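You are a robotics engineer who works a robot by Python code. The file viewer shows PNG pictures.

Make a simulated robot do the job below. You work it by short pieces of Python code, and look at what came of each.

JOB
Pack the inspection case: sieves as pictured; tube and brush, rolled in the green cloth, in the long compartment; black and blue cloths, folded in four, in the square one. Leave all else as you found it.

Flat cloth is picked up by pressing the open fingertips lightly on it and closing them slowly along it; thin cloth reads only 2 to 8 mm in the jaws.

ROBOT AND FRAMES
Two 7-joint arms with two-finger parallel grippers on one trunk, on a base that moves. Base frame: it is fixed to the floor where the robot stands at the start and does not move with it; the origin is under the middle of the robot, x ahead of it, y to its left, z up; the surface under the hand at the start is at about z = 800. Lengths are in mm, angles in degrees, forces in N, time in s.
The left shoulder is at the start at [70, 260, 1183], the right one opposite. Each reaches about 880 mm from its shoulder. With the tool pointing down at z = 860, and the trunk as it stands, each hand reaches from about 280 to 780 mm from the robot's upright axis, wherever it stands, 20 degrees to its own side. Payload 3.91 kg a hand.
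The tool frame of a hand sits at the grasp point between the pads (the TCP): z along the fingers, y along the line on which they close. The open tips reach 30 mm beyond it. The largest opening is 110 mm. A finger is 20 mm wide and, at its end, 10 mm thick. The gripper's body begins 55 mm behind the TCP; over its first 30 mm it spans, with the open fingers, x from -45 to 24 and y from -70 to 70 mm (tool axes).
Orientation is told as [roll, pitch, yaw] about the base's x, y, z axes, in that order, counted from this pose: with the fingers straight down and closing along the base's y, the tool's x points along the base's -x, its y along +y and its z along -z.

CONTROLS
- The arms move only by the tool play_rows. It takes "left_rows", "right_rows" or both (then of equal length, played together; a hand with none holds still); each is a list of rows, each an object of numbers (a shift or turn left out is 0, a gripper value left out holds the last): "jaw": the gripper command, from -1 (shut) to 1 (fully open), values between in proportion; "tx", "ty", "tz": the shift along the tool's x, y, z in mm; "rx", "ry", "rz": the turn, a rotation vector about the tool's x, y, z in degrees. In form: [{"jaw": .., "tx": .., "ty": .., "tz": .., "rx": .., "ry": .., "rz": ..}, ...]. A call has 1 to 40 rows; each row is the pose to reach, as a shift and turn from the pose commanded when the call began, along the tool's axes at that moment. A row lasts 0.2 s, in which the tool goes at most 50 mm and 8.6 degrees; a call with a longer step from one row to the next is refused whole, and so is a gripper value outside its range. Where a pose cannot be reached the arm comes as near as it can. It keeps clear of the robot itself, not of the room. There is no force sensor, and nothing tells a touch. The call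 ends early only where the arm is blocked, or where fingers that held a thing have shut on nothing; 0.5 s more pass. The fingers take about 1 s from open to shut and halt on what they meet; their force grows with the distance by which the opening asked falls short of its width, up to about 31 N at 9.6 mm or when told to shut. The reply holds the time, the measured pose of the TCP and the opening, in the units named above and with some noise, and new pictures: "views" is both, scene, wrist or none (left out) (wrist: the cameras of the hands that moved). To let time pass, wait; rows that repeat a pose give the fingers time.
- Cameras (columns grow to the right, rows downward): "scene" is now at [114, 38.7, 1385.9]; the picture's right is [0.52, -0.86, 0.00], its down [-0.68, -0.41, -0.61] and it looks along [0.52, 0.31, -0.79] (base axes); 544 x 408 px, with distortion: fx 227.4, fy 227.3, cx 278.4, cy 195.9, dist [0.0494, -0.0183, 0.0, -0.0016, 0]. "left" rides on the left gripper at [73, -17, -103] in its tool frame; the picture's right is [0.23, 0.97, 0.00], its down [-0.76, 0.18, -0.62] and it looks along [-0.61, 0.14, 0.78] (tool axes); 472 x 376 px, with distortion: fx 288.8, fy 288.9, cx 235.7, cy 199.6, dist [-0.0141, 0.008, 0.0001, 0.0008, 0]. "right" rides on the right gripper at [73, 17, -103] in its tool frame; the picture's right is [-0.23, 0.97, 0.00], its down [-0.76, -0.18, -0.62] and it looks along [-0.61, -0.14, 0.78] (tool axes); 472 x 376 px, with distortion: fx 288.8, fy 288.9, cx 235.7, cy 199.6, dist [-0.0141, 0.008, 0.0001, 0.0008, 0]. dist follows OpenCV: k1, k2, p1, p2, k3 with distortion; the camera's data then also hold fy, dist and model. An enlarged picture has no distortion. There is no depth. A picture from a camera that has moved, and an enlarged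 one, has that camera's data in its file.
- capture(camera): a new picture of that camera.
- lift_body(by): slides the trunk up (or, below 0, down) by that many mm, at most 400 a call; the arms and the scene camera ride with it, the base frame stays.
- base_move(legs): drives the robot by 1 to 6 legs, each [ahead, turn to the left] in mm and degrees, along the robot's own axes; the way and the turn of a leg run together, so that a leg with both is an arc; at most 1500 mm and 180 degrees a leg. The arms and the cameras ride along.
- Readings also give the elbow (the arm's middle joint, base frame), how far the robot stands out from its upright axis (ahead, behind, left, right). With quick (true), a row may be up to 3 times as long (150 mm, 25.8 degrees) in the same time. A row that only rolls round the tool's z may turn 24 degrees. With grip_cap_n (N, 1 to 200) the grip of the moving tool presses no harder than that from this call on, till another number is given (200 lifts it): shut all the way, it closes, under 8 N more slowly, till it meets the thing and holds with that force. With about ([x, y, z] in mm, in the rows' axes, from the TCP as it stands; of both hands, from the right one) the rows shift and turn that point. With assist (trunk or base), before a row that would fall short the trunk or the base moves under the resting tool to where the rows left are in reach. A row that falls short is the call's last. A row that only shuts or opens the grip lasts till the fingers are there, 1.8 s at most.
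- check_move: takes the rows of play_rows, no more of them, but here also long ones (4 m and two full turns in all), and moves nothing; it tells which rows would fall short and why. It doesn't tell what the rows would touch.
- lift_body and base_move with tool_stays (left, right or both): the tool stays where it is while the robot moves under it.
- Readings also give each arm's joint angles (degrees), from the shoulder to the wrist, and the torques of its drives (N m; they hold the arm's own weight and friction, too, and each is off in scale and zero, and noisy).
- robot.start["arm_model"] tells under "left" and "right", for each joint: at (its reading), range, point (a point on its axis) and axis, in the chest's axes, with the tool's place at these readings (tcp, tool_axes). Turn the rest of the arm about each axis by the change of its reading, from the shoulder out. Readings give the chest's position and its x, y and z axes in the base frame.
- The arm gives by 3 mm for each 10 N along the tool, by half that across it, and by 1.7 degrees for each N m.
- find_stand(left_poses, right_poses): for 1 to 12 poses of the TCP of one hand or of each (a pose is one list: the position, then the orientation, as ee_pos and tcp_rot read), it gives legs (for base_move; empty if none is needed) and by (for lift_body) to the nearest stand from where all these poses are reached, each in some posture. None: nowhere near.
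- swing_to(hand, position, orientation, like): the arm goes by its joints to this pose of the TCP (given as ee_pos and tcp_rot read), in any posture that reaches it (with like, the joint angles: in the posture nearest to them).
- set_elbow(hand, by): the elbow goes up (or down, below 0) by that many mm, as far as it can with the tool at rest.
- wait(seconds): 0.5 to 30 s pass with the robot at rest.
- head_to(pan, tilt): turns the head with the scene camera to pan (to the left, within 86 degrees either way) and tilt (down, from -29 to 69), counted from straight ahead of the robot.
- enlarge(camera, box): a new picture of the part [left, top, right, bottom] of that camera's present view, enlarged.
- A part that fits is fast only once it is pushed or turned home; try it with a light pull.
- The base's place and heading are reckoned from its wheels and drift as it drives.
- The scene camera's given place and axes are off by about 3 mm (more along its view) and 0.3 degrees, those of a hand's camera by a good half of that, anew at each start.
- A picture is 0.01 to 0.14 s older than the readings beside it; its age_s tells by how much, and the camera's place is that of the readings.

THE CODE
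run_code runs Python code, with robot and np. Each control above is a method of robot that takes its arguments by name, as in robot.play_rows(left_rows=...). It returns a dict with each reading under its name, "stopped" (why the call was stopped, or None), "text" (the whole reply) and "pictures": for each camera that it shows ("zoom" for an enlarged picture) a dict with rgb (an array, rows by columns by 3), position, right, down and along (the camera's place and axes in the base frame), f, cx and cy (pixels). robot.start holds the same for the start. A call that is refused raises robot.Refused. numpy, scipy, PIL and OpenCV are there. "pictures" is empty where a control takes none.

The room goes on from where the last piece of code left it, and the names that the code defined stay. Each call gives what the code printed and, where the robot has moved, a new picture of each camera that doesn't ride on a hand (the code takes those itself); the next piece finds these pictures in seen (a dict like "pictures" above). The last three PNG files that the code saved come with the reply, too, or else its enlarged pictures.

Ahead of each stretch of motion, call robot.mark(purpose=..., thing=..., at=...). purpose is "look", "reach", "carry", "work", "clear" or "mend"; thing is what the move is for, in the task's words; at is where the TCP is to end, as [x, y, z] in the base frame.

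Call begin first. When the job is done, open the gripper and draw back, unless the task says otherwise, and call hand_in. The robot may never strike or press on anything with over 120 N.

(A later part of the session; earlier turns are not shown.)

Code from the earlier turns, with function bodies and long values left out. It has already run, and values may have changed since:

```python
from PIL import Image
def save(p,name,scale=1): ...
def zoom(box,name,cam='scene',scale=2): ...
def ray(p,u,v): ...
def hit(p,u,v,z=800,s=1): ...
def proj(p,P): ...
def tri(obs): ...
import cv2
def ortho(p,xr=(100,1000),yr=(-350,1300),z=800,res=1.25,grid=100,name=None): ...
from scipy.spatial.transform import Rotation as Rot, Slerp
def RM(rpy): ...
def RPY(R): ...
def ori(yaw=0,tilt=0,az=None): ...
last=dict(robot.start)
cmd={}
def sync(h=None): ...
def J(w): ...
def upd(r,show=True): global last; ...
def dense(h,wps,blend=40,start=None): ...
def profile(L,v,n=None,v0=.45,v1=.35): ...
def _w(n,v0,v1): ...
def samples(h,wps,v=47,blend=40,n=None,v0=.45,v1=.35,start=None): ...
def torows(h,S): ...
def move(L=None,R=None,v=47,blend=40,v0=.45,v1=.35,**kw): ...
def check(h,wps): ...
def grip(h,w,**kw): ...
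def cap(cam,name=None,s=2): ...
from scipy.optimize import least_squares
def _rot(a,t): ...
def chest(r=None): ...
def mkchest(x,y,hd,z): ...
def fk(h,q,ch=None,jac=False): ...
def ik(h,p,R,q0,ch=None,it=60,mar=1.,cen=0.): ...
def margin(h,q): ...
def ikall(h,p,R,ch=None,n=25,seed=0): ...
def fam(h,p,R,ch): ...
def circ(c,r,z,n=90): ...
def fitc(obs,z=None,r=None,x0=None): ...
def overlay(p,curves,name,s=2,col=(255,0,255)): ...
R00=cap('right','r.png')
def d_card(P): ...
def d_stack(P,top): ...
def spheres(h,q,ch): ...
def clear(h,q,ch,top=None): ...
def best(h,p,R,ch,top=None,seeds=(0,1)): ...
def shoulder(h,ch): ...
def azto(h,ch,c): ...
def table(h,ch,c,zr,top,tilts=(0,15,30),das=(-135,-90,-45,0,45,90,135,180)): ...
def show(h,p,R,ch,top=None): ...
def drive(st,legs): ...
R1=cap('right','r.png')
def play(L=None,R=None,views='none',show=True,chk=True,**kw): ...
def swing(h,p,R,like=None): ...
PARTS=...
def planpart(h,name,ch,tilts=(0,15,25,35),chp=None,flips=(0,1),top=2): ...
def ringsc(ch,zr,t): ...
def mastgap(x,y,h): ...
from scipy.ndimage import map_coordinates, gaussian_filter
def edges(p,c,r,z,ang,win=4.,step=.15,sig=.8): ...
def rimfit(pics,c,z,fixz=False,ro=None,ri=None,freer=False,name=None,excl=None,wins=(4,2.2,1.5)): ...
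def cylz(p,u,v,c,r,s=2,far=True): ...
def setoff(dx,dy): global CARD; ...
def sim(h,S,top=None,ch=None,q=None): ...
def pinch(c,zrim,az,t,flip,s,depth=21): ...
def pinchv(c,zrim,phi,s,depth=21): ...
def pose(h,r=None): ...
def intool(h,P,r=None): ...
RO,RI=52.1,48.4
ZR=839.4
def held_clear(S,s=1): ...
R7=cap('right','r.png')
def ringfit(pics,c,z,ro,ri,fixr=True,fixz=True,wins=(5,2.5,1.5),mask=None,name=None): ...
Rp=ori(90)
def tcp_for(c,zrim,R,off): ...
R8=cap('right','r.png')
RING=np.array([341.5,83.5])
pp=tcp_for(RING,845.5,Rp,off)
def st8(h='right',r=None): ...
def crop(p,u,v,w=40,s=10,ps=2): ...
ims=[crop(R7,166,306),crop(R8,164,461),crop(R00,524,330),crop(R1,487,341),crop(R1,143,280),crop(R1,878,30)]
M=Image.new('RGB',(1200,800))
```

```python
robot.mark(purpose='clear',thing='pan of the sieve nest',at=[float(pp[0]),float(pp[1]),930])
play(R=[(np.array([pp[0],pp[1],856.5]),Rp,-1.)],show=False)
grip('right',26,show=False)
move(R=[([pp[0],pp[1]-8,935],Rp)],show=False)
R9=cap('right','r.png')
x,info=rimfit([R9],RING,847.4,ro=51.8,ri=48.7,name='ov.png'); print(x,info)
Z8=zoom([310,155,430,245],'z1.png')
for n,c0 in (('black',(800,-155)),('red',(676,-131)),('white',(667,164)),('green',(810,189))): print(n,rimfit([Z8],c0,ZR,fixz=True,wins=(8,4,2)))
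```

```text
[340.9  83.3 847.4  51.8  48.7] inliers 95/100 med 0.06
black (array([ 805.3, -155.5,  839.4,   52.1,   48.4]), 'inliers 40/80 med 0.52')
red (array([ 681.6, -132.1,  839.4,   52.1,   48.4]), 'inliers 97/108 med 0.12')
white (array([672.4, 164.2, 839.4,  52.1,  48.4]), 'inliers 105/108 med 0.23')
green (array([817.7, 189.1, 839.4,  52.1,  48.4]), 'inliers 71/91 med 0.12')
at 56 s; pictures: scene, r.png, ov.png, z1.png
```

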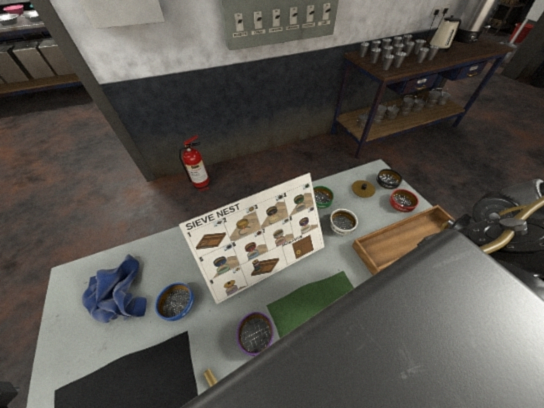

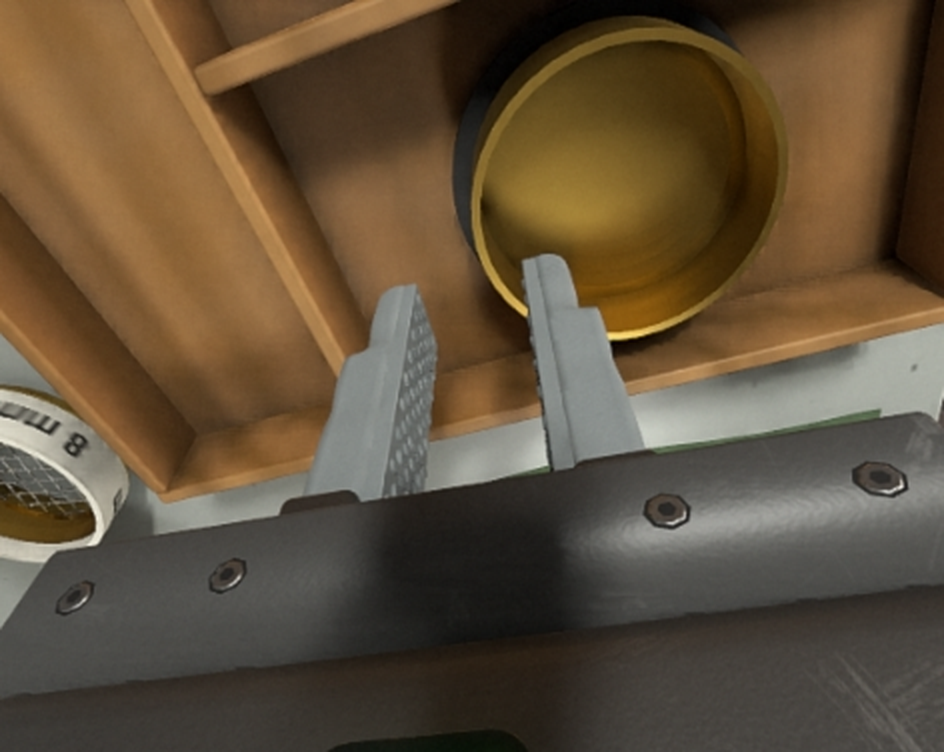

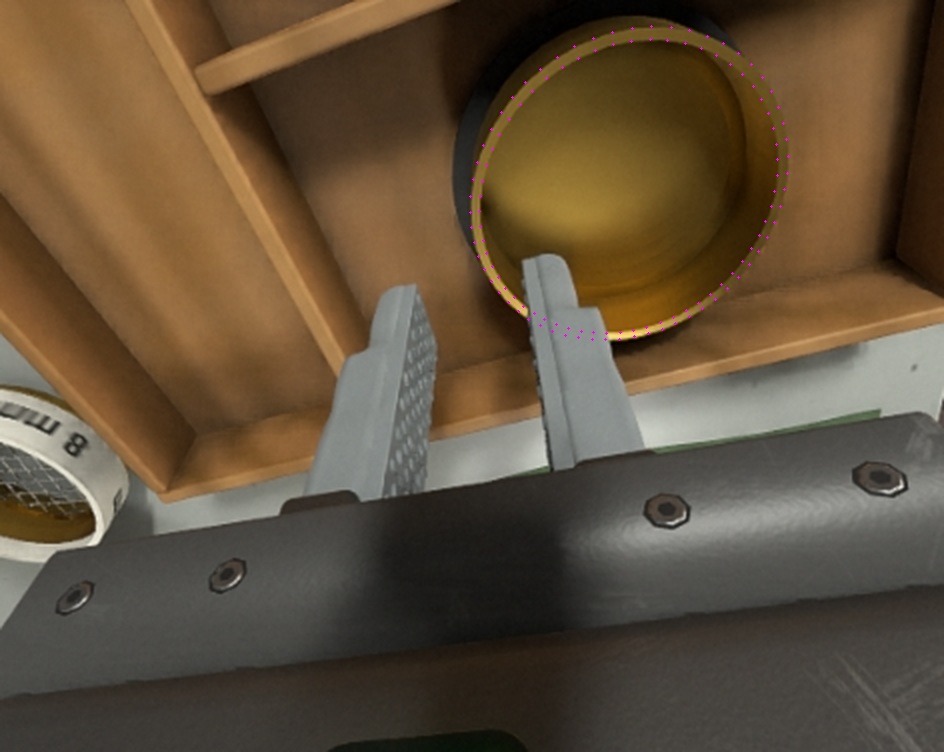

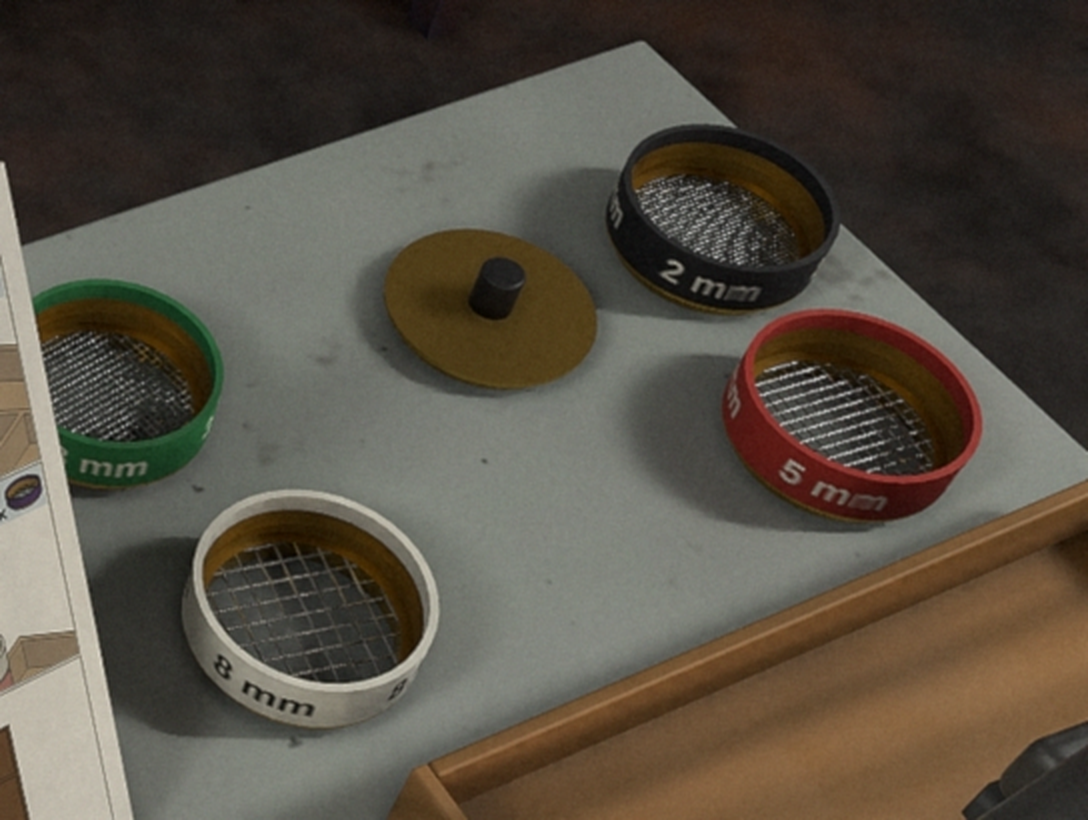

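```python
RING=np.array([341.1,83.3]); PARTS.update(black=(804,-155),red=(680,-132),white=(671,164),green=(816,189),blue=(584,803),purple=(418,595))
def options(name,zt,tilts,zr,flips=(1,0),h='right',pa=range(-100,60,15),pb=range(-15,150,15),zt2=None,th=12):
    c,C=chest(); ch=(np.array([c[0],c[1],zt]),C); ch2=(np.array([c[0],c[1],zt2 or zt]),C)
    for t in tilts:
        for f in flips:
            for s in (1,-1):
                A=[(a,round(min(best(h,p+[0,0,dz],R,ch,zr-30,seeds=(0,))[0] for dz in (0,70)))) for a in pa for p,R in [pinch(PARTS[name],ZR,a,t,f,s)]]
                A=[a for a in A if a[1]>=th]
                if not A: continue
                B=[(a,round(min(best(h,p+[0,0,dz],R,ch2,zr-30,seeds=(0,))[0] for dz in (0,60)))) for a in pb for p,R in [pinch(RING,zr,a,t,f,s)]]
                print(zt,'t',t,'f',f,'s',s,'pick',A,'place',[b for b in B if b[1]>=th-6])
for zt in (1300,1340): options('black',zt,(25,30,35),877)
```

```text
1300 t 25 f 1 s 1 pick [(-25, 14), (-10, 16)] place [(30, 9), (60, 7)]
1300 t 25 f 0 s -1 pick [(-25, 13), (-10, 16)] place [(30, 9), (75, 11), (90, 18), (105, 24), (120, 29), (135, 30)]
1300 t 30 f 1 s 1 pick [(-40, 15), (-25, 27), (-10, 28), (5, 19)] place [(30, 6)]
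1300 t 30 f 1 s -1 pick [(-70, 16), (-55, 18)] place [(45, 11), (60, 21), (75, 10)]
1300 t 30 f 0 s -1 pick [(-25, 26), (-10, 27), (5, 18)] place [(30, 6), (75, 9), (90, 17), (105, 24), (120, 31), (135, 29)]
1300 t 35 f 1 s 1 pick [(-40, 29), (-25, 33), (-10, 33), (5, 26)] place [(45, 7), (75, 7)]
1300 t 35 f 1 s -1 pick [(-70, 28), (-55, 32), (-40, 25)] place [(60, 20), (75, 11)]
1300 t 35 f 0 s -1 pick [(-25, 29), (-10, 29), (5, 26)] place [(45, 8), (75, 6), (90, 16), (105, 26), (120, 33), (135, 26)]
1340 t 35 f 1 s 1 pick [(-25, 21), (-10, 18)] place [(30, 12), (75, 10)]
1340 t 35 f 1 s -1 pick [(-55, 12)] place [(30, 7), (45, 11), (60, 20), (75, 14)]
1340 t 35 f 0 s -1 pick [(-25, 20), (-10, 18)] place [(30, 12), (60, 6), (75, 11), (90, 18), (105, 26), (120, 34), (135, 30)]
at 56 s; pictures: none, as the robot has not moved
```

```python
pg,Rg=pinch(PARTS['black'],ZR,-12,30,0,-1)
robot.mark(purpose='reach',thing='black sieve',at=list(map(float,pg)))
upd(robot.lift_body(by=-82,tool_stays='both'),False); sync()
wp=[([560,-30,950],ori(35,18)),(pg+[-25,5,60],Rg,28)]
print(sim('right',samples('right',wp,blend=120),top=848))
move(R=wp,blend=120)
Ra=cap('right','r.png')
x,info=rimfit([Ra],PARTS['black'],ZR,fixz=True,name='ov.png',wins=(6,3,1.5)); print(x,info)
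```

```text
{'card': 280, 'stack': 165, 'stackH': 141, 'low': 86, 'chest': 319, 'margin': 15, 'err': np.float64(0.0), 'q': [63, 75, -94, 54, -31, 8, 99]}
t 61.8 stopped None
  left [407.4, 1026.1, 1021.1] [-0.3, -0.2, -49.8] w 109.9 elb [296.0, 1223.0, 1350.0] q [111.0, 65.4, -122.3, 143.9, -75.1, -5.1, 105.2]
  right [775.5, -97.6, 908.2] [0.1, -30.1, -12.0] w 28.9 elb [450.0, 20.0, 1241.0] q [62.7, 75.2, -93.2, 53.9, -31.3, 7.9, 99.1]
  chest [161.2, 595.5, 1300.4] base [158.8, 597.4, 10.5]
[ 808.6 -152.6  839.4   52.1   48.4] inliers 88/97 med 0.14
at 62 s; pictures: scene, r.png, ov.png
```

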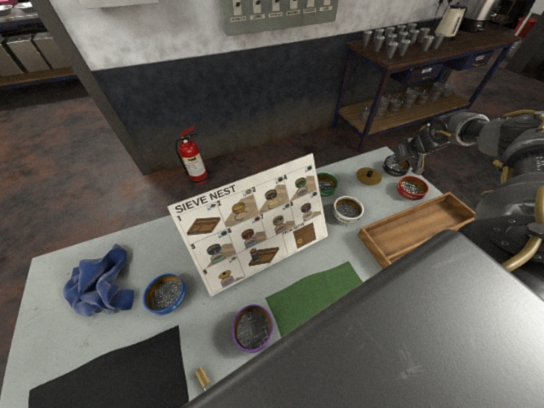

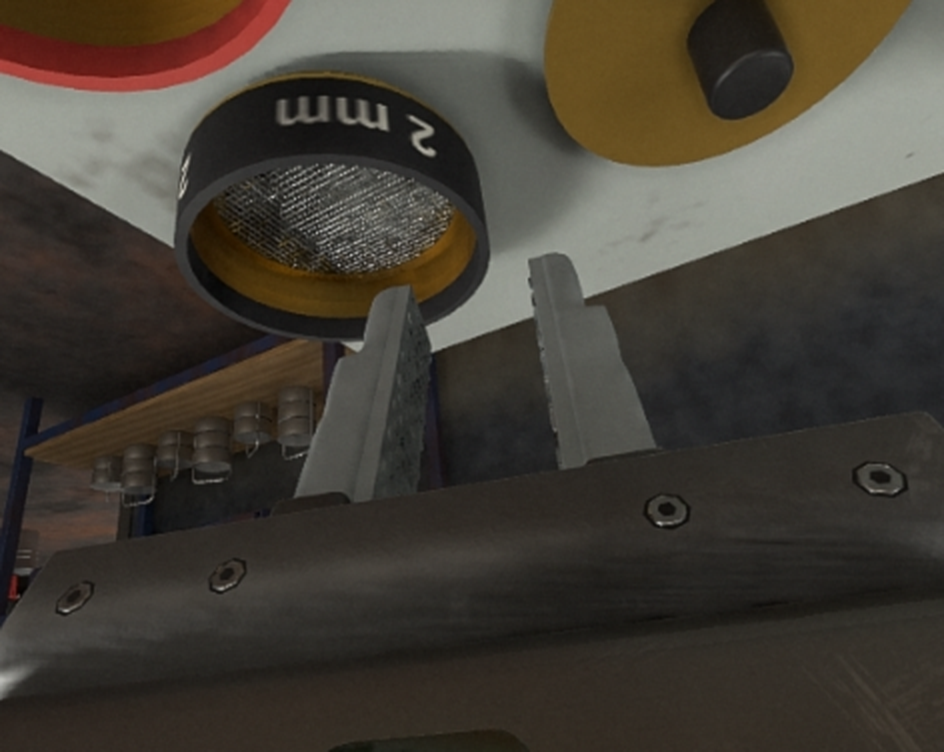

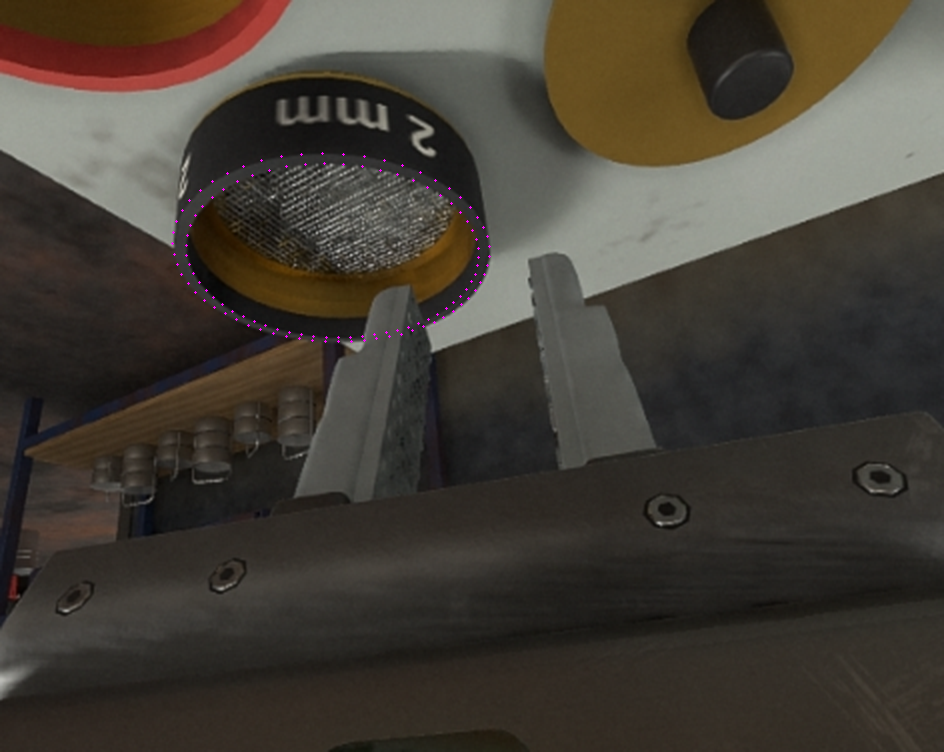

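```python
def pinch(c,zrim,az,t,flip,s,depth=21):
    R=ori(az+(180 if flip else 0),t,az); st=np.sin(np.radians(t))
    tip=np.array([c[0]+10*st*np.cos(np.radians(az)),c[1]+10*st*np.sin(np.radians(az)),zrim-depth+5*st])-s*50.1*R[:,1]
    return tip-30*R[:,2],R
x,info=rimfit([Ra],x,ZR,wins=(2,1.5)); print(x,info)
pg,Rg=pinch(x,ZR,-12,30,0,-1); print(pg)
move(R=[(pg+[-6,1,25],Rg),(pg,Rg)],v=30,show=False); st8()
grip('right',0,show=False); st8()
Rb=cap('right','r.png')
xh,info=rimfit([Rb],x,ZR,name='ov.png',wins=(3,2,1.5)); print(xh,info,intool('right',xh))
print(rimfit([Ra,Rb],x,ZR,freer=True,wins=(3,2,1.5)))
```

```text
[ 808.6 -152.6  839.4   52.1   48.4] inliers 88/97 med 0.13
[ 809.3 -101.5  846.9]
  cmd [ 809.3 -101.5  846.9] meas-cmd [ 0.6  0.9 -0.1] rot err [ 0.1 -0.1  0.3] w 28.9 tq [16.24, 10.57, 1.02, -5.74, 0.95, -0.13, -0.02]
  cmd [ 809.3 -101.5  846.9] meas-cmd [1.  0.8 0.8] rot err [-0.  -0.1  0.2] w 4.1 tq [16.29, 9.71, 1.07, -5.78, 0.75, -0.09, -0.03]
[ 810.3 -149.8  839.    52.1   48.4] inliers 64/89 med 0.23 [ -4.3 -48.1  12.5]
(array([ 808.8, -152.6,  839.3,   52.2,   48.3]), 'inliers 119/174 med 0.27')
at 64 s; pictures: scene, r.png, ov.png
```

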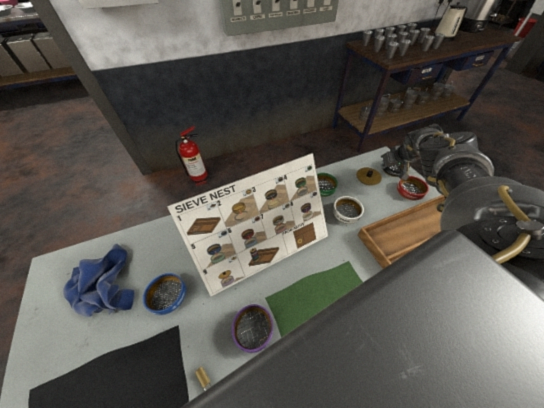

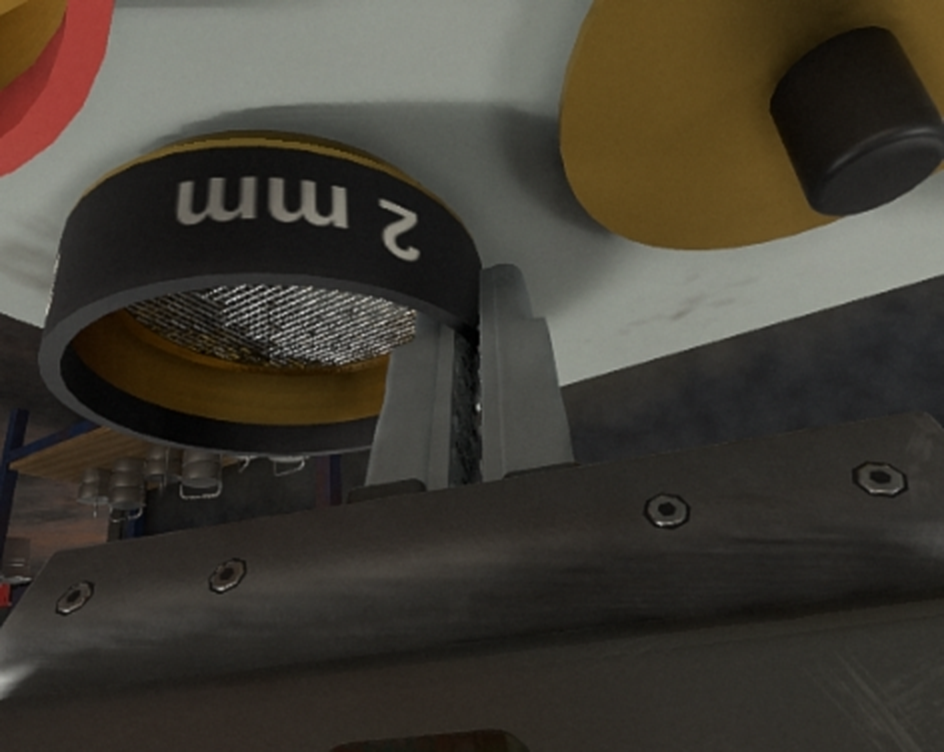

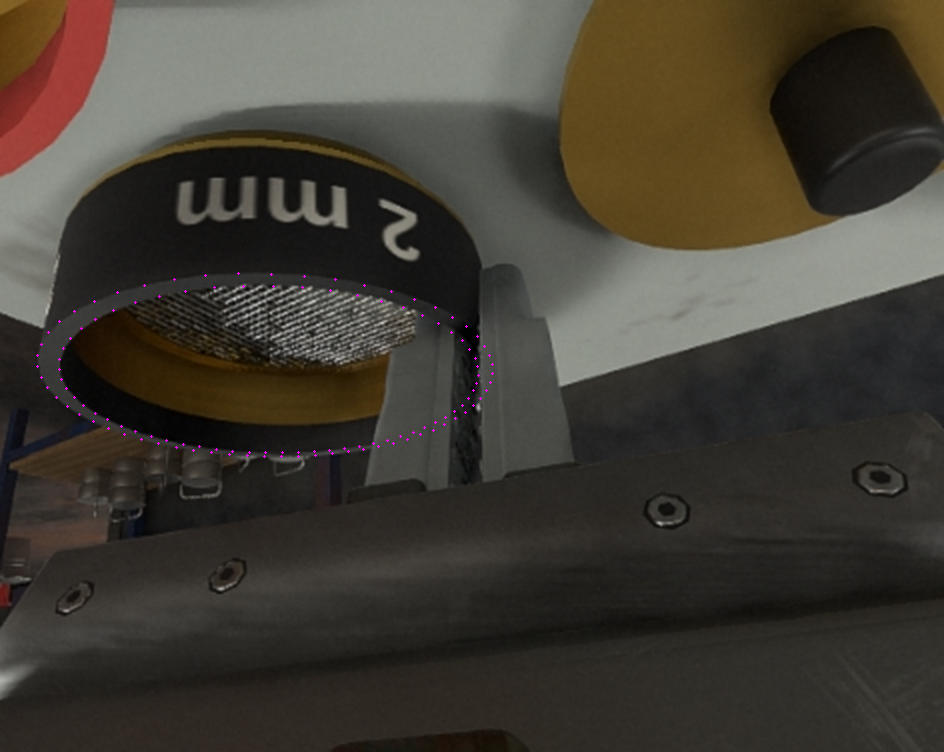

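```python
def gmask(p,h,r=None):
    r=r or last; t,R=pose(h,r); w=r[h+'_width']; m=np.zeros(np.asarray(p['rgb']).shape[:2],np.uint8)
    def box(xs,ys,zs):
        P=np.array([[x,y,z] for x in xs for y in ys for z in zs]); uv=proj({k:v for k,v in p.items() if k!='dist'},P@R.T+t)
        cv2.fillConvexPoly(m,cv2.convexHull(np.clip(uv,-3000,3000).astype(np.int32)),1)
    for s in (1,-1):
        box((-12,12),(s*(w/2-2.5),s*(w/2+12)),(10,32)); box((-12,13),(s*(w/2-2.5),s*(w/2+18)),(-55,13)); box((-14,16),(s*(w/2-3),s*(w/2+22)),(-55,-40))
    box((-45,25),(-75,75),(-80,-54))
    return cv2.dilate(m,np.ones((5,5),np.uint8))
def capw(h,name=None):
    p=cap(h,name); p['mask']=gmask(p,h); p['pose']=pose(h); return p
def ex(p,u,v): return 'mask' in p and p['mask'][int(round(v)),int(round(u))]>0
Rb['mask']=gmask(Rb,'right')
xh,info=rimfit([Rb],xh,ZR,excl=ex,wins=(2,1.5,1)); print(xh,info,intool('right',xh))
xh2,info=rimfit([Rb],xh,ZR,fixz=True,freer=True,excl=ex,wins=(2,1.5,1)); print(xh2,info,intool('right',xh2))
off=intool('right',xh); Rpk=pose('right')[1]
def level(R,az0,az1): return Rot.from_euler('z',az1-az0,degrees=True).as_matrix()@R
Rp=level(Rg,-12,108); pp=tcp_for(RING,847.4+30,Rp,off)
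wp=[(pg+[-25,10,75],None),([560,-20,960],level(Rg,-12,40)),(pp+[20,-5,80],level(Rg,-12,100)),(pp+[0,0,45],Rp)]
print(pp,sim('right',samples('right',wp,blend=100),top=848))
robot.mark(purpose='carry',thing='black sieve',at=list(map(float,pp)))
move(R=wp,blend=100)
Rc=capw('right','r.png')
p,R=pose('right'); xh,info=rimfit([Rc],p+R@off,(p+R@off)[2],excl=ex,wins=(2,1.5,1),name='ov.png'); print(xh,info,intool('right',xh))
```

```text
[ 809.8 -149.   839.4   52.1   48.4] inliers 51/58 med 0.12 [ -4.  -47.3  11.9]
[ 809.7 -148.8  839.4   52.2   48.2] inliers 53/61 med 0.13 [ -3.8 -47.2  11.8]
[299.   59.7 885.7] {'card': 290, 'stack': 146, 'stackH': 120, 'low': 44, 'chest': 349, 'margin': 30, 'err': np.float64(0.1), 'q': [27, 112, -105, 112, -21, 27, -15]}
t 68.1 stopped None
  left [407.3, 1026.0, 1021.3] [-0.3, -0.2, -49.8] w 109.9 elb [296.0, 1223.0, 1349.0] q [110.9, 65.5, -122.0, 143.9, -75.3, -5.0, 105.3]
  right [299.6, 59.7, 930.2] [0.2, -30.0, 108.0] w 4.1 elb [271.0, -15.0, 1395.0] q [32.4, 112.6, -106.6, 112.2, -24.6, 26.8, -15.4]
  chest [161.1, 595.4, 1299.7] base [158.8, 597.5, 10.5]
[342.6  86.7 920.2  52.1  48.4] inliers 62/64 med 0.11 [ -5.7 -49.3  14.7]
at 68 s; pictures: scene, r.png, ov.png
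```

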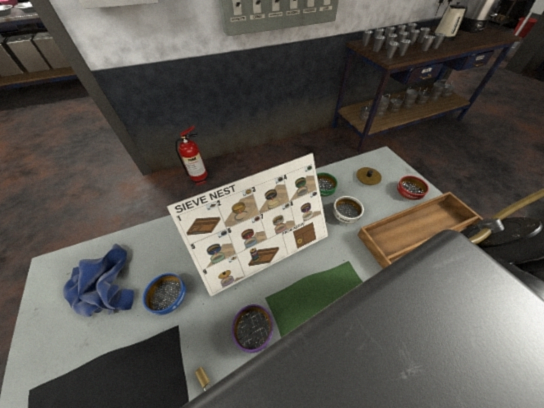

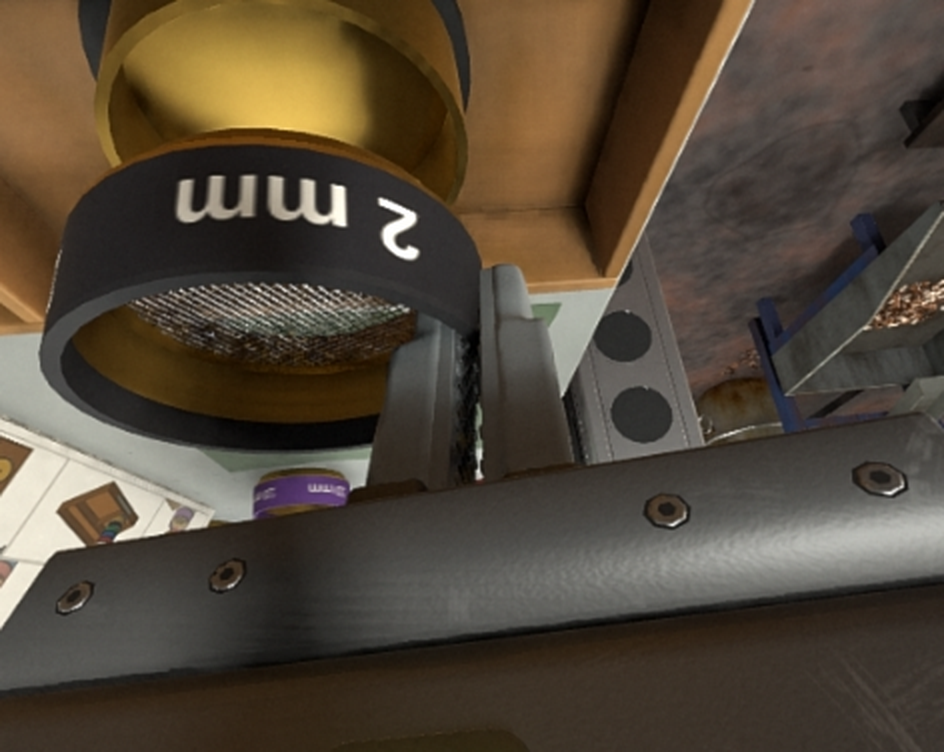

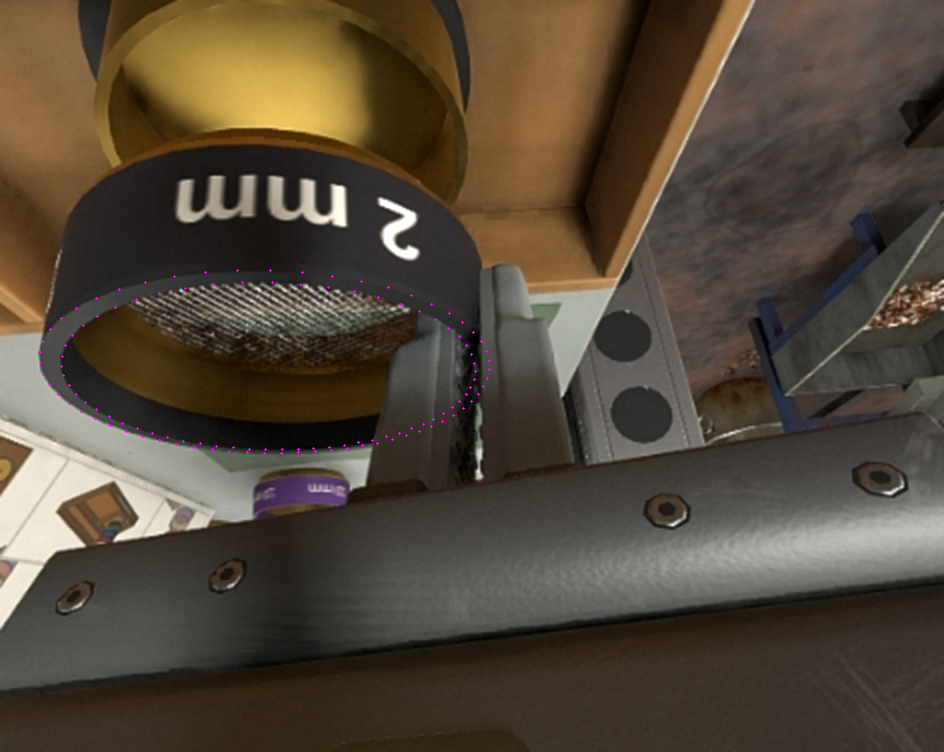

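```python
def zoomw(h,box,name=None):
    p=robot.enlarge(camera=h,box=box)['pictures']['zoom']
    if name: save(p,name,2)
    p['mask']=gmask(p,h); return p
def fit3(pics,c,n=None,ro=None,ri=None,wins=(3,2,1.2),tiltw=0.,name=None,arc=(95,75)):
    "rim circle with free centre and tilt; residuals in mm across the ray"
    ro=ro or RO; ri=ri or RI; x=np.r_[c[:3],0,0].astype(float)
    def pts(y,r,a):
        Rm=Rot.from_rotvec(np.radians([y[3],y[4],0])).as_matrix(); return y[:3]+np.c_[r*np.cos(a),r*np.sin(a),0*a]@Rm.T
    for win in wins:
        E=[]
        for p in pics:
            im=gaussian_filter(np.asarray(p['rgb']).astype(float),(.8,.8,0)); a0=np.arctan2(x[1]-p['position'][1],x[0]-p['position'][0]); sc=p['f']/((x[:3]-p['position'])@p['along'])
            for r,ang in ((ro,a0+np.radians(np.arange(-arc[0],arc[0]+1,3.))),(ri,a0+np.pi+np.radians(np.arange(-arc[1],arc[1]+1,3.)))):
                uv=proj(p,pts(x,r,ang)); t=proj(p,pts(x,r,ang+1e-3))-uv; nn=np.c_[t[:,1],-t[:,0]]/np.linalg.norm(t,axis=1)[:,None]; o=np.arange(-win*sc*.75,win*sc*.75,.2)
                for a,u,m in zip(ang,uv,nn):
                    L=u+o[:,None]*m
                    if L.min()<2 or L[:,0].max()>im.shape[1]-3 or L[:,1].max()>im.shape[0]-3 or any(ex(p,*l) for l in L[[0,len(L)//2,-1]]): continue
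                    v=np.stack([map_coordinates(im[...,k],[L[:,1],L[:,0]],order=1) for k in range(3)],1)
                    g=gaussian_filter(np.linalg.norm(np.gradient(v,axis=0),axis=1),2)*np.exp(-.5*(o/(o[-1]*1.2))**2); i=int(g.argmax())
                    if 1<i<len(o)-2 and g[i]/.2>1.5: E.append((p,r,a,L[i],m,sc))
        def f(y):
            o=[]
            for p in pics:
                e=[k for k in E if k[0] is p]
                if e: o.append(((proj(p,pts(y,np.array([k[1] for k in e]),np.array([k[2] for k in e])))-np.array([k[3] for k in e]))*np.array([k[4] for k in e])).sum(1)/e[0][5])
            return np.r_[np.concatenate(o),tiltw*y[3:]]
        s=least_squares(f,x,loss='cauchy',f_scale=.25); x=s.x
    res=np.abs(s.fun[:-2])
    if name: a=np.linspace(0,2*np.pi,60); overlay(pics[0],[pts(x,ro,a),pts(x,ri,a)],name)
    return x,f'inl {(res<.3).sum()}/{len(res)} med {np.median(res):.2f}'
Zc=zoomw('right',[10,0,270,240])
xh,info=fit3([Zc],xh,name='ov.png',tiltw=.02); print('held',xh,info,intool('right',xh))
print('held level',fit3([Zc],xh,tiltw=50))
print('pan',fit3([Zc],[341,83.3,847.4],ro=51.8,ri=48.7,tiltw=50,name='ov2.png'))
```

```text
held [346.8  93.7 916.4   0.4  -0.3] inl 52/69 med 0.12 [ -8.4 -55.4  20.6]
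held level (array([346.1,  92.4, 917.2,   0. ,   0. ]), 'inl 54/71 med 0.14')
pan (array([339.9,  84. , 847.8,   0. ,   0. ]), 'inl 56/65 med 0.05')
at 68 s; pictures: ov.png, ov2.png
```

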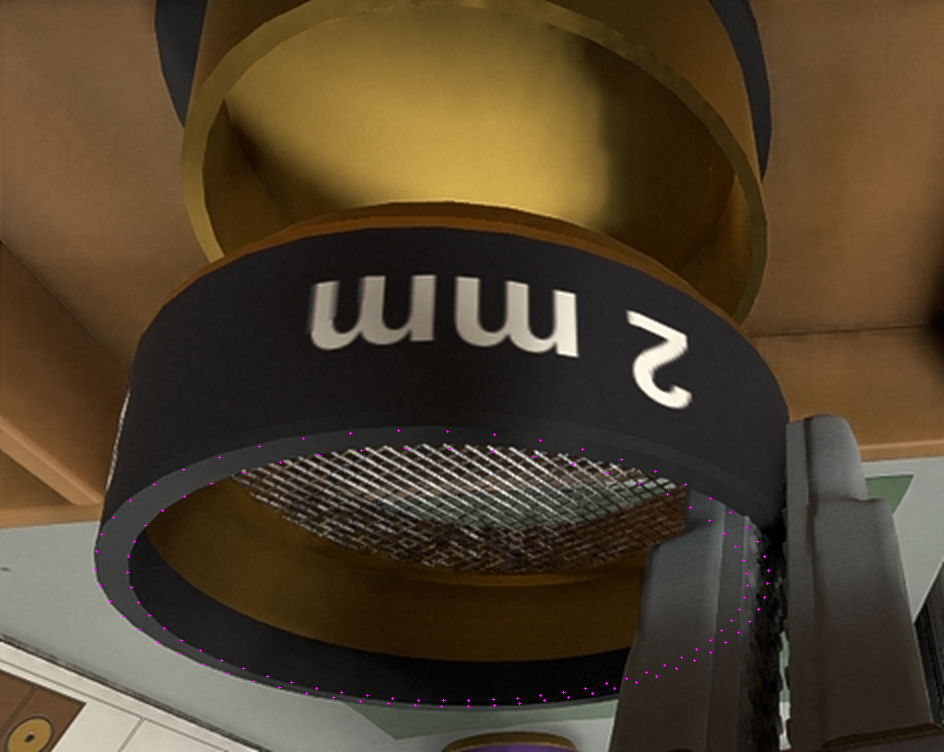

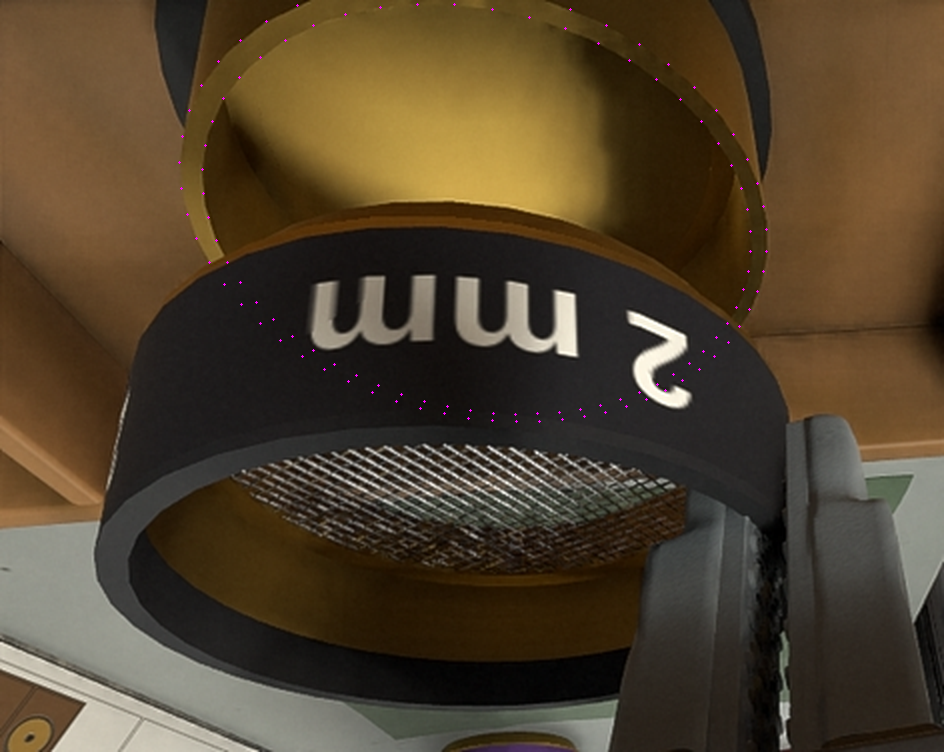

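```python
def fit3(pics,c,ro=None,ri=None,wins=(3,2,1.2),tiltw=50.,name=None,arc=(95,75),prior=None):
    ro=ro or RO; ri=ri or RI; x=np.r_[c[:3],0,0].astype(float)
    def pts(y,r,a):
        Rm=Rot.from_rotvec(np.radians([y[3],y[4],0])).as_matrix(); return y[:3]+np.c_[r*np.cos(a),r*np.sin(a),0*a]@Rm.T
    ims=[gaussian_filter(np.asarray(p['rgb']).astype(float),(.8,.8,0)) for p in pics]
    for win in wins:
        E=[]
        for p,im in zip(pics,ims):
            e=[]; a0=np.arctan2(x[1]-p['position'][1],x[0]-p['position'][0]); sc=p['f']/((x[:3]-p['position'])@p['along'])
            for r,ang in ((ro,a0+np.radians(np.arange(-arc[0],arc[0]+1,3.))),(ri,a0+np.pi+np.radians(np.arange(-arc[1],arc[1]+1,3.)))):
                uv=proj(p,pts(x,r,ang)); t=proj(p,pts(x,r,ang+1e-3))-uv; nn=np.c_[t[:,1],-t[:,0]]/np.linalg.norm(t,axis=1)[:,None]; o=np.arange(-max(win*sc*.75,1.5),max(win*sc*.75,1.5),.2)
                for a,u,m in zip(ang,uv,nn):
                    L=u+o[:,None]*m
                    if L.min()<2 or L[:,0].max()>im.shape[1]-3 or L[:,1].max()>im.shape[0]-3 or any(ex(p,*l) for l in L[[0,len(L)//2,-1]]): continue
                    v=np.stack([map_coordinates(im[...,k],[L[:,1],L[:,0]],order=1) for k in range(3)],1)
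                    g=gaussian_filter(np.linalg.norm(np.gradient(v,axis=0),axis=1),2)*np.exp(-.5*(o/(o[-1]*1.2))**2); i=int(g.argmax())
                    if 1<i<len(o)-2 and g[i]/.2>1.5: e.append([r,a,*L[i],*m])
            if e: E.append((p,np.array(e),sc))
        def f(y):
            o=np.concatenate([((proj(p,pts(y,e[:,0],e[:,1]))-e[:,2:4])*e[:,4:6]).sum(1)/sc for p,e,sc in E])
            return o
        def ff(y):
            o=f(y); o=np.sign(o)*.25*np.sqrt(np.log1p((o/.25)**2)); return np.r_[o,tiltw*y[3:],prior(y) if prior else []]
        x=least_squares(ff,x).x
    res=np.abs(f(x))
    if name: a=np.linspace(0,2*np.pi,60); overlay(pics[0],[pts(x,ro,a),pts(x,ri,a)],name)
    return x,f'inl {(res<.3).sum()}/{len(res)} med {np.median(res):.2f}'
def heldfit(pic,off,s,h='right',name=None,tiltw=.15):
    p,R=pose(h); x,info=fit3([pic],p+R@off,prior=lambda y:[1.5*((y[:3]-p)@R[:,1]-s*50.2),.15*(y[2]-(p+R@off)[2])],tiltw=tiltw,name=name)
    print('held',x,info,intool(h,x)); return x,intool(h,x)
xh,off2=heldfit(Zc,np.array([-5.7,-50.2,14.7]),-1,name='ov.png')
xh,off2=heldfit(Rc,np.array([-5.7,-50.2,14.7]),-1)
```

```text
held [343.3  87.5 919.8  -0.8   0.2] inl 47/68 med 0.21 [ -5.9 -50.2  15.3]
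held [343.3  87.5 919.7  -0.4   0.2] inl 60/68 med 0.08 [ -6.  -50.2  15.3]
at 68 s; pictures: ov.png
```

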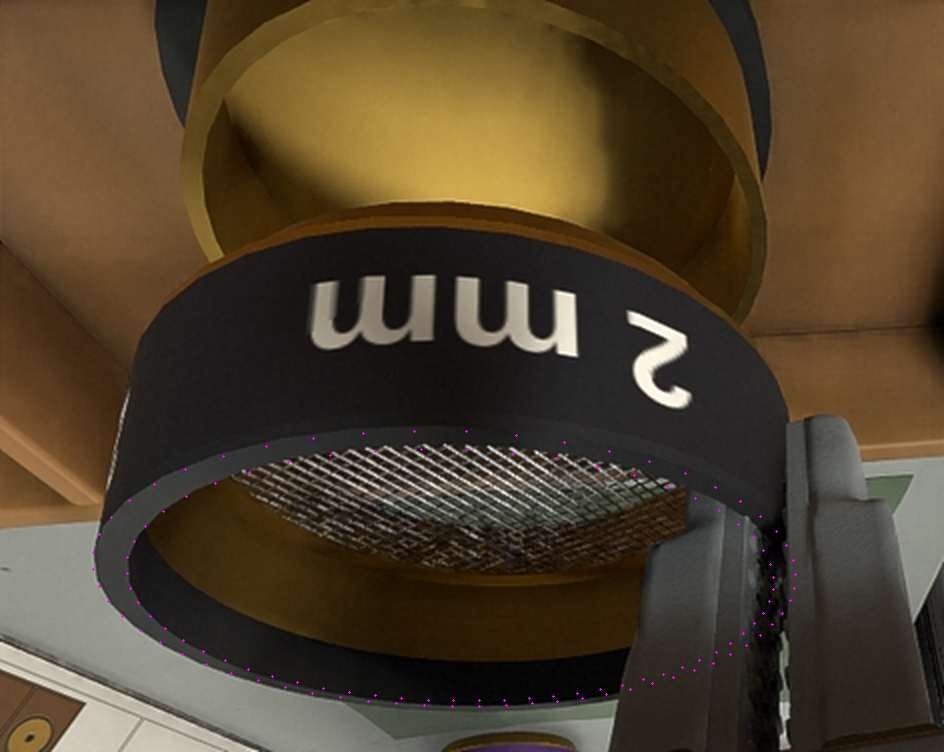

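```python
p,R=pose('right'); d=np.array([340.3,83.8,878])-xh[:3]; pp=cmd['right'][0]+d; print(pp)
move(R=[(pp+[0,0,18],Rp),(pp+[0,0,2],Rp)],v=16,show=False); st8()
robot.mark(purpose='work',thing='black sieve',at=list(map(float,pp)))
move(R=[(pp+[0,0,-5],Rp)],v=4,show=False); st8()
Rd=capw('right','r.png'); xh,_=heldfit(Rd,off2,-1)
```

```text
[296.   56.1 888.9]
  cmd [296.   56.1 890.9] meas-cmd [ 1.   0.6 -0.2] rot err [0.1 0.  0.1] w 4.1 tq [-1.87, 16.28, -0.29, -2.83, -0.64, 0.17, 0.02]
  cmd [296.   56.1 883.9] meas-cmd [1.2 0.3 2.7] rot err [ 0.2 -0.   0. ] w 4.1 tq [-2.59, 13.31, -0.7, -3.69, -0.54, -0.3, -0.01]
held [340.9  84.6 876.6  -0.3  -0.3] inl 59/69 med 0.11 [ -6.4 -50.3  15.3]
at 70 s; pictures: scene, r.png
```

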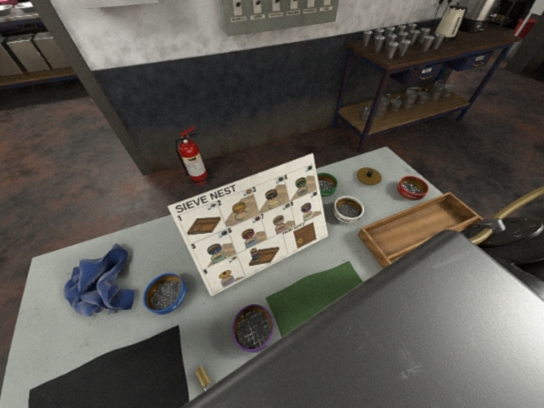

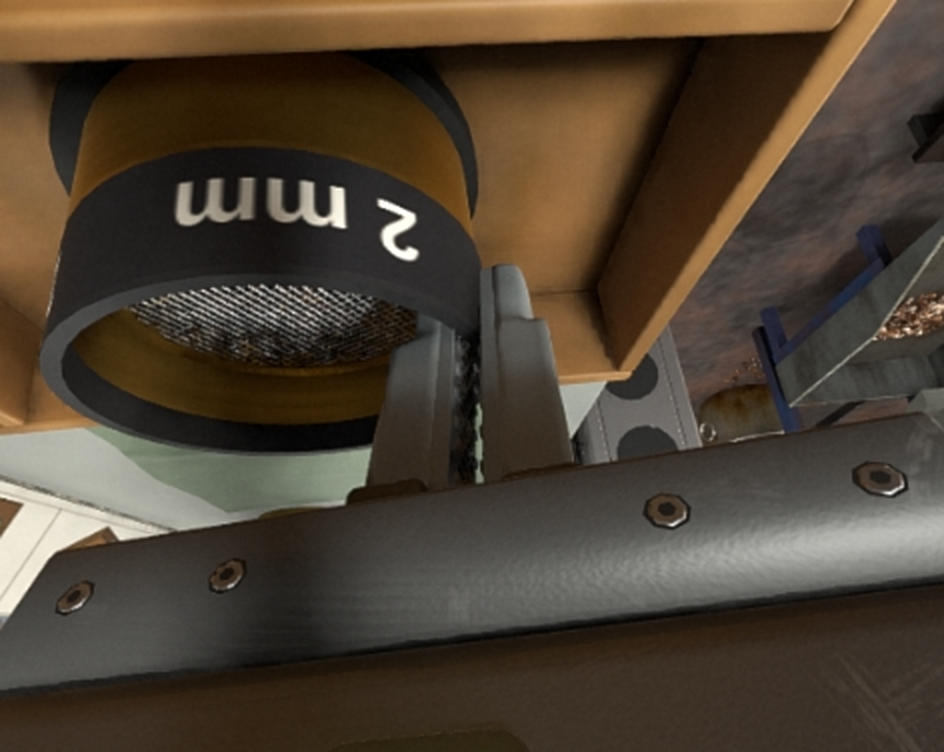

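```python
move(R=[(pp+[0,0,-11],Rp)],v=5,show=False); st8()
Rd2=capw('right')
move(R=[(pp+[0,0,2],Rp)],v=8,show=False); st8()
Re=capw('right','r.png'); Ze=zoomw('right',[10,0,270,200],'z1.png')
```

```text
cmd [296.   56.1 877.9] meas-cmd [0.9 0.2 8.6] rot err [ 0.2 -0.  -0.1] w 4.1 tq [-2.07, 9.06, -1.32, -4.17, 0.13, -1.71, 0.01]
  cmd [296.   56.1 890.9] meas-cmd [ 1.1  0.7 -0.5] rot err [-0.   0.1  0.1] w 4.1 tq [-2.02, 16.18, -0.49, -2.68, -0.4, 0.51, -0.07]
at 72 s; pictures: scene, r.png, z1.png
```

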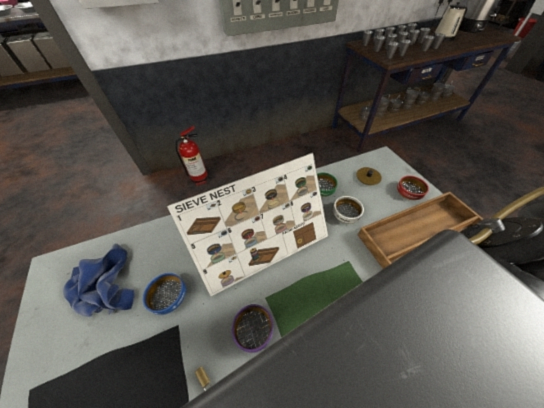

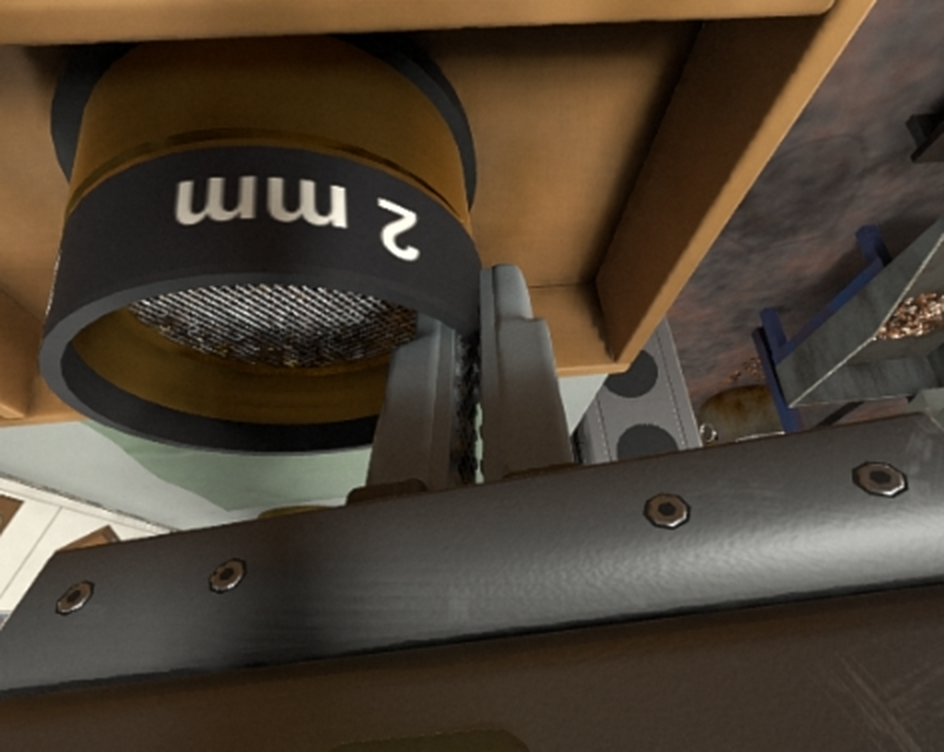

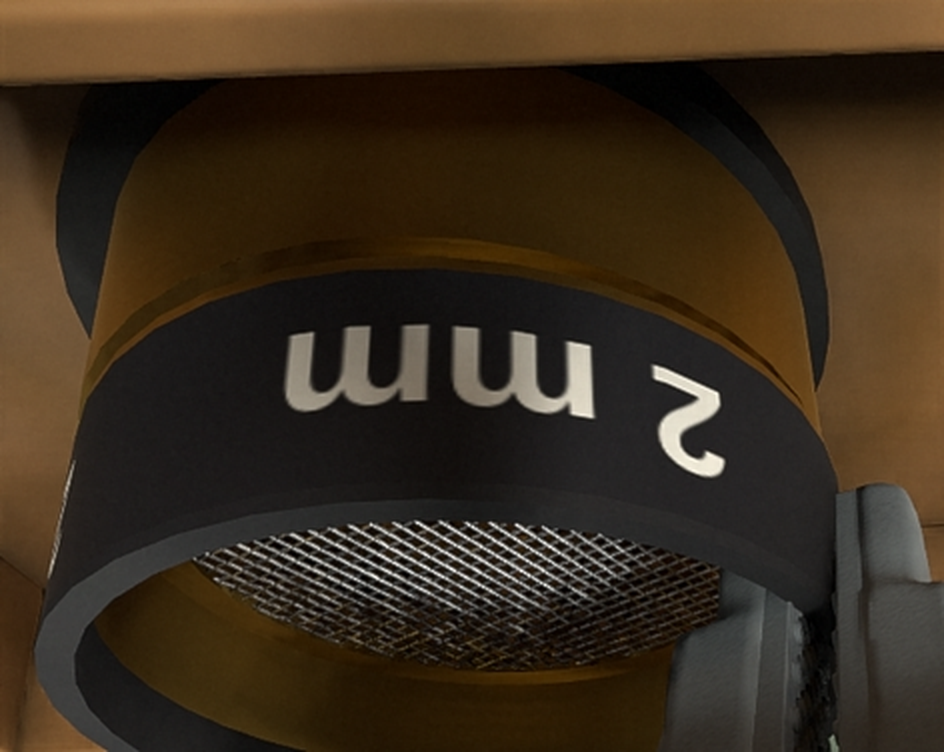

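```python
robot.mark(purpose='clear',thing='black sieve',at=list(map(float,pp+[0,0,70])))
play(R=[(pp+[0.6,0.3,-2.8],Rp,-1.)],show=False)
grip('right',26,show=False)
options('green',1300,(0,15,25),907,flips=(0,),pa=range(-60,75,15))
```

```text
1300 t 0 f 0 s 1 pick [(-30, 16), (-15, 17), (0, 18), (15, 18), (30, 18), (45, 13)] place [(-15, 13), (0, 14), (15, 14), (30, 14), (45, 13), (60, 12), (75, 10), (90, 7)]
1300 t 0 f 0 s -1 pick [(0, 12), (60, 12)] place [(105, 6), (120, 8), (135, 10)]
1300 t 15 f 0 s 1 pick [(-30, 20), (-15, 25), (0, 28), (15, 29), (30, 29), (45, 28), (60, 25)] place [(-15, 10), (0, 12), (15, 13), (30, 15), (45, 18), (60, 19), (75, 19), (90, 18), (105, 16), (120, 14), (135, 11)]
1300 t 15 f 0 s -1 pick [(45, 12), (60, 24)] place [(60, 8), (75, 11), (90, 14), (105, 16), (120, 18), (135, 19)]
1300 t 25 f 0 s 1 pick [(-30, 21), (-15, 33), (0, 39), (15, 41), (30, 40), (45, 37), (60, 29)] place [(0, 9), (15, 13), (30, 13), (45, 16), (60, 19), (75, 24), (90, 26), (105, 24), (120, 22), (135, 18)]
1300 t 25 f 0 s -1 pick [(45, 18), (60, 32)] place [(45, 8), (60, 13), (75, 15), (90, 18), (105, 22), (120, 26), (135, 27)]
at 73 s; pictures: scene
```

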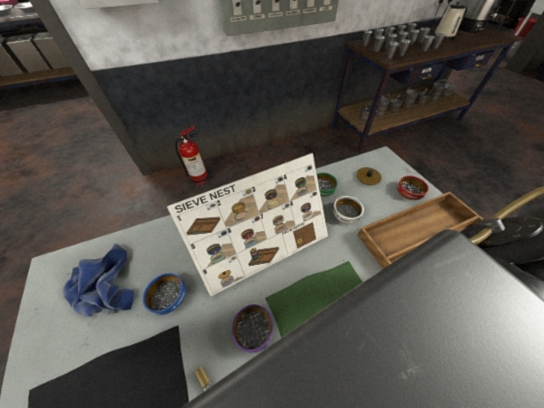

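```python
TOP=877.0
def reach(name,az,t,s,via,thing,back=20,up=62,blend=90):
    global pg,Rg,xs
    pg,Rg=pinch(PARTS[name],ZR,az,t,0,s); b=-back*np.array([np.cos(np.radians(az)),np.sin(np.radians(az)),0])
    wp=via+[(pg+b+[0,0,up],Rg,28)]; sm=sim('right',samples('right',wp,blend=blend),top=TOP); print(sm)
    assert sm['card']>20 and sm['stack']>20 and sm['err']<1
    robot.mark(purpose='reach',thing=thing,at=list(map(float,pg)))
    move(R=wp,blend=blend,show=False); print(last['right_elbow'],last['right_joint angles'],{k:round(v) for k,v in clear('right',last['right_joint angles'],chest(),TOP).items()})
    P=capw('right','r.png'); x,info=rimfit([P],PARTS[name],ZR,fixz=True,excl=ex,wins=(8,4,2)); print(x,info)
    xs,info=fit3([P],x,prior=lambda y:[2*(y[2]-ZR)],name='ov.png',wins=(2,1.2)); print(xs,info); return P
p0=cmd['right'][0]
Ra=reach('green',35,20,1,[(p0+[5,-15,95],None),([600,40,965],ori(65,24))],'green sieve')
```

```text
{'card': 113, 'stack': 95, 'stackH': 67, 'low': 84, 'chest': 355, 'margin': 20, 'err': np.float64(0.0), 'q': [58, 60, -62, 60, -64, -3, 58]}
[519.0, 77.0, 1202.0] [59.1, 60.2, -64.3, 60.4, -63.8, -1.8, 58.8] {'card': 112, 'stack': 286, 'stackH': 316, 'low': 104, 'chest': 380}
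[813.8 192.5 839.4  52.1  48.4] inliers 87/88 med 0.09
[813.7 192.5 839.4  -0.    0. ] inl 92/94 med 0.06
at 77 s; pictures: scene, r.png, ov.png
```

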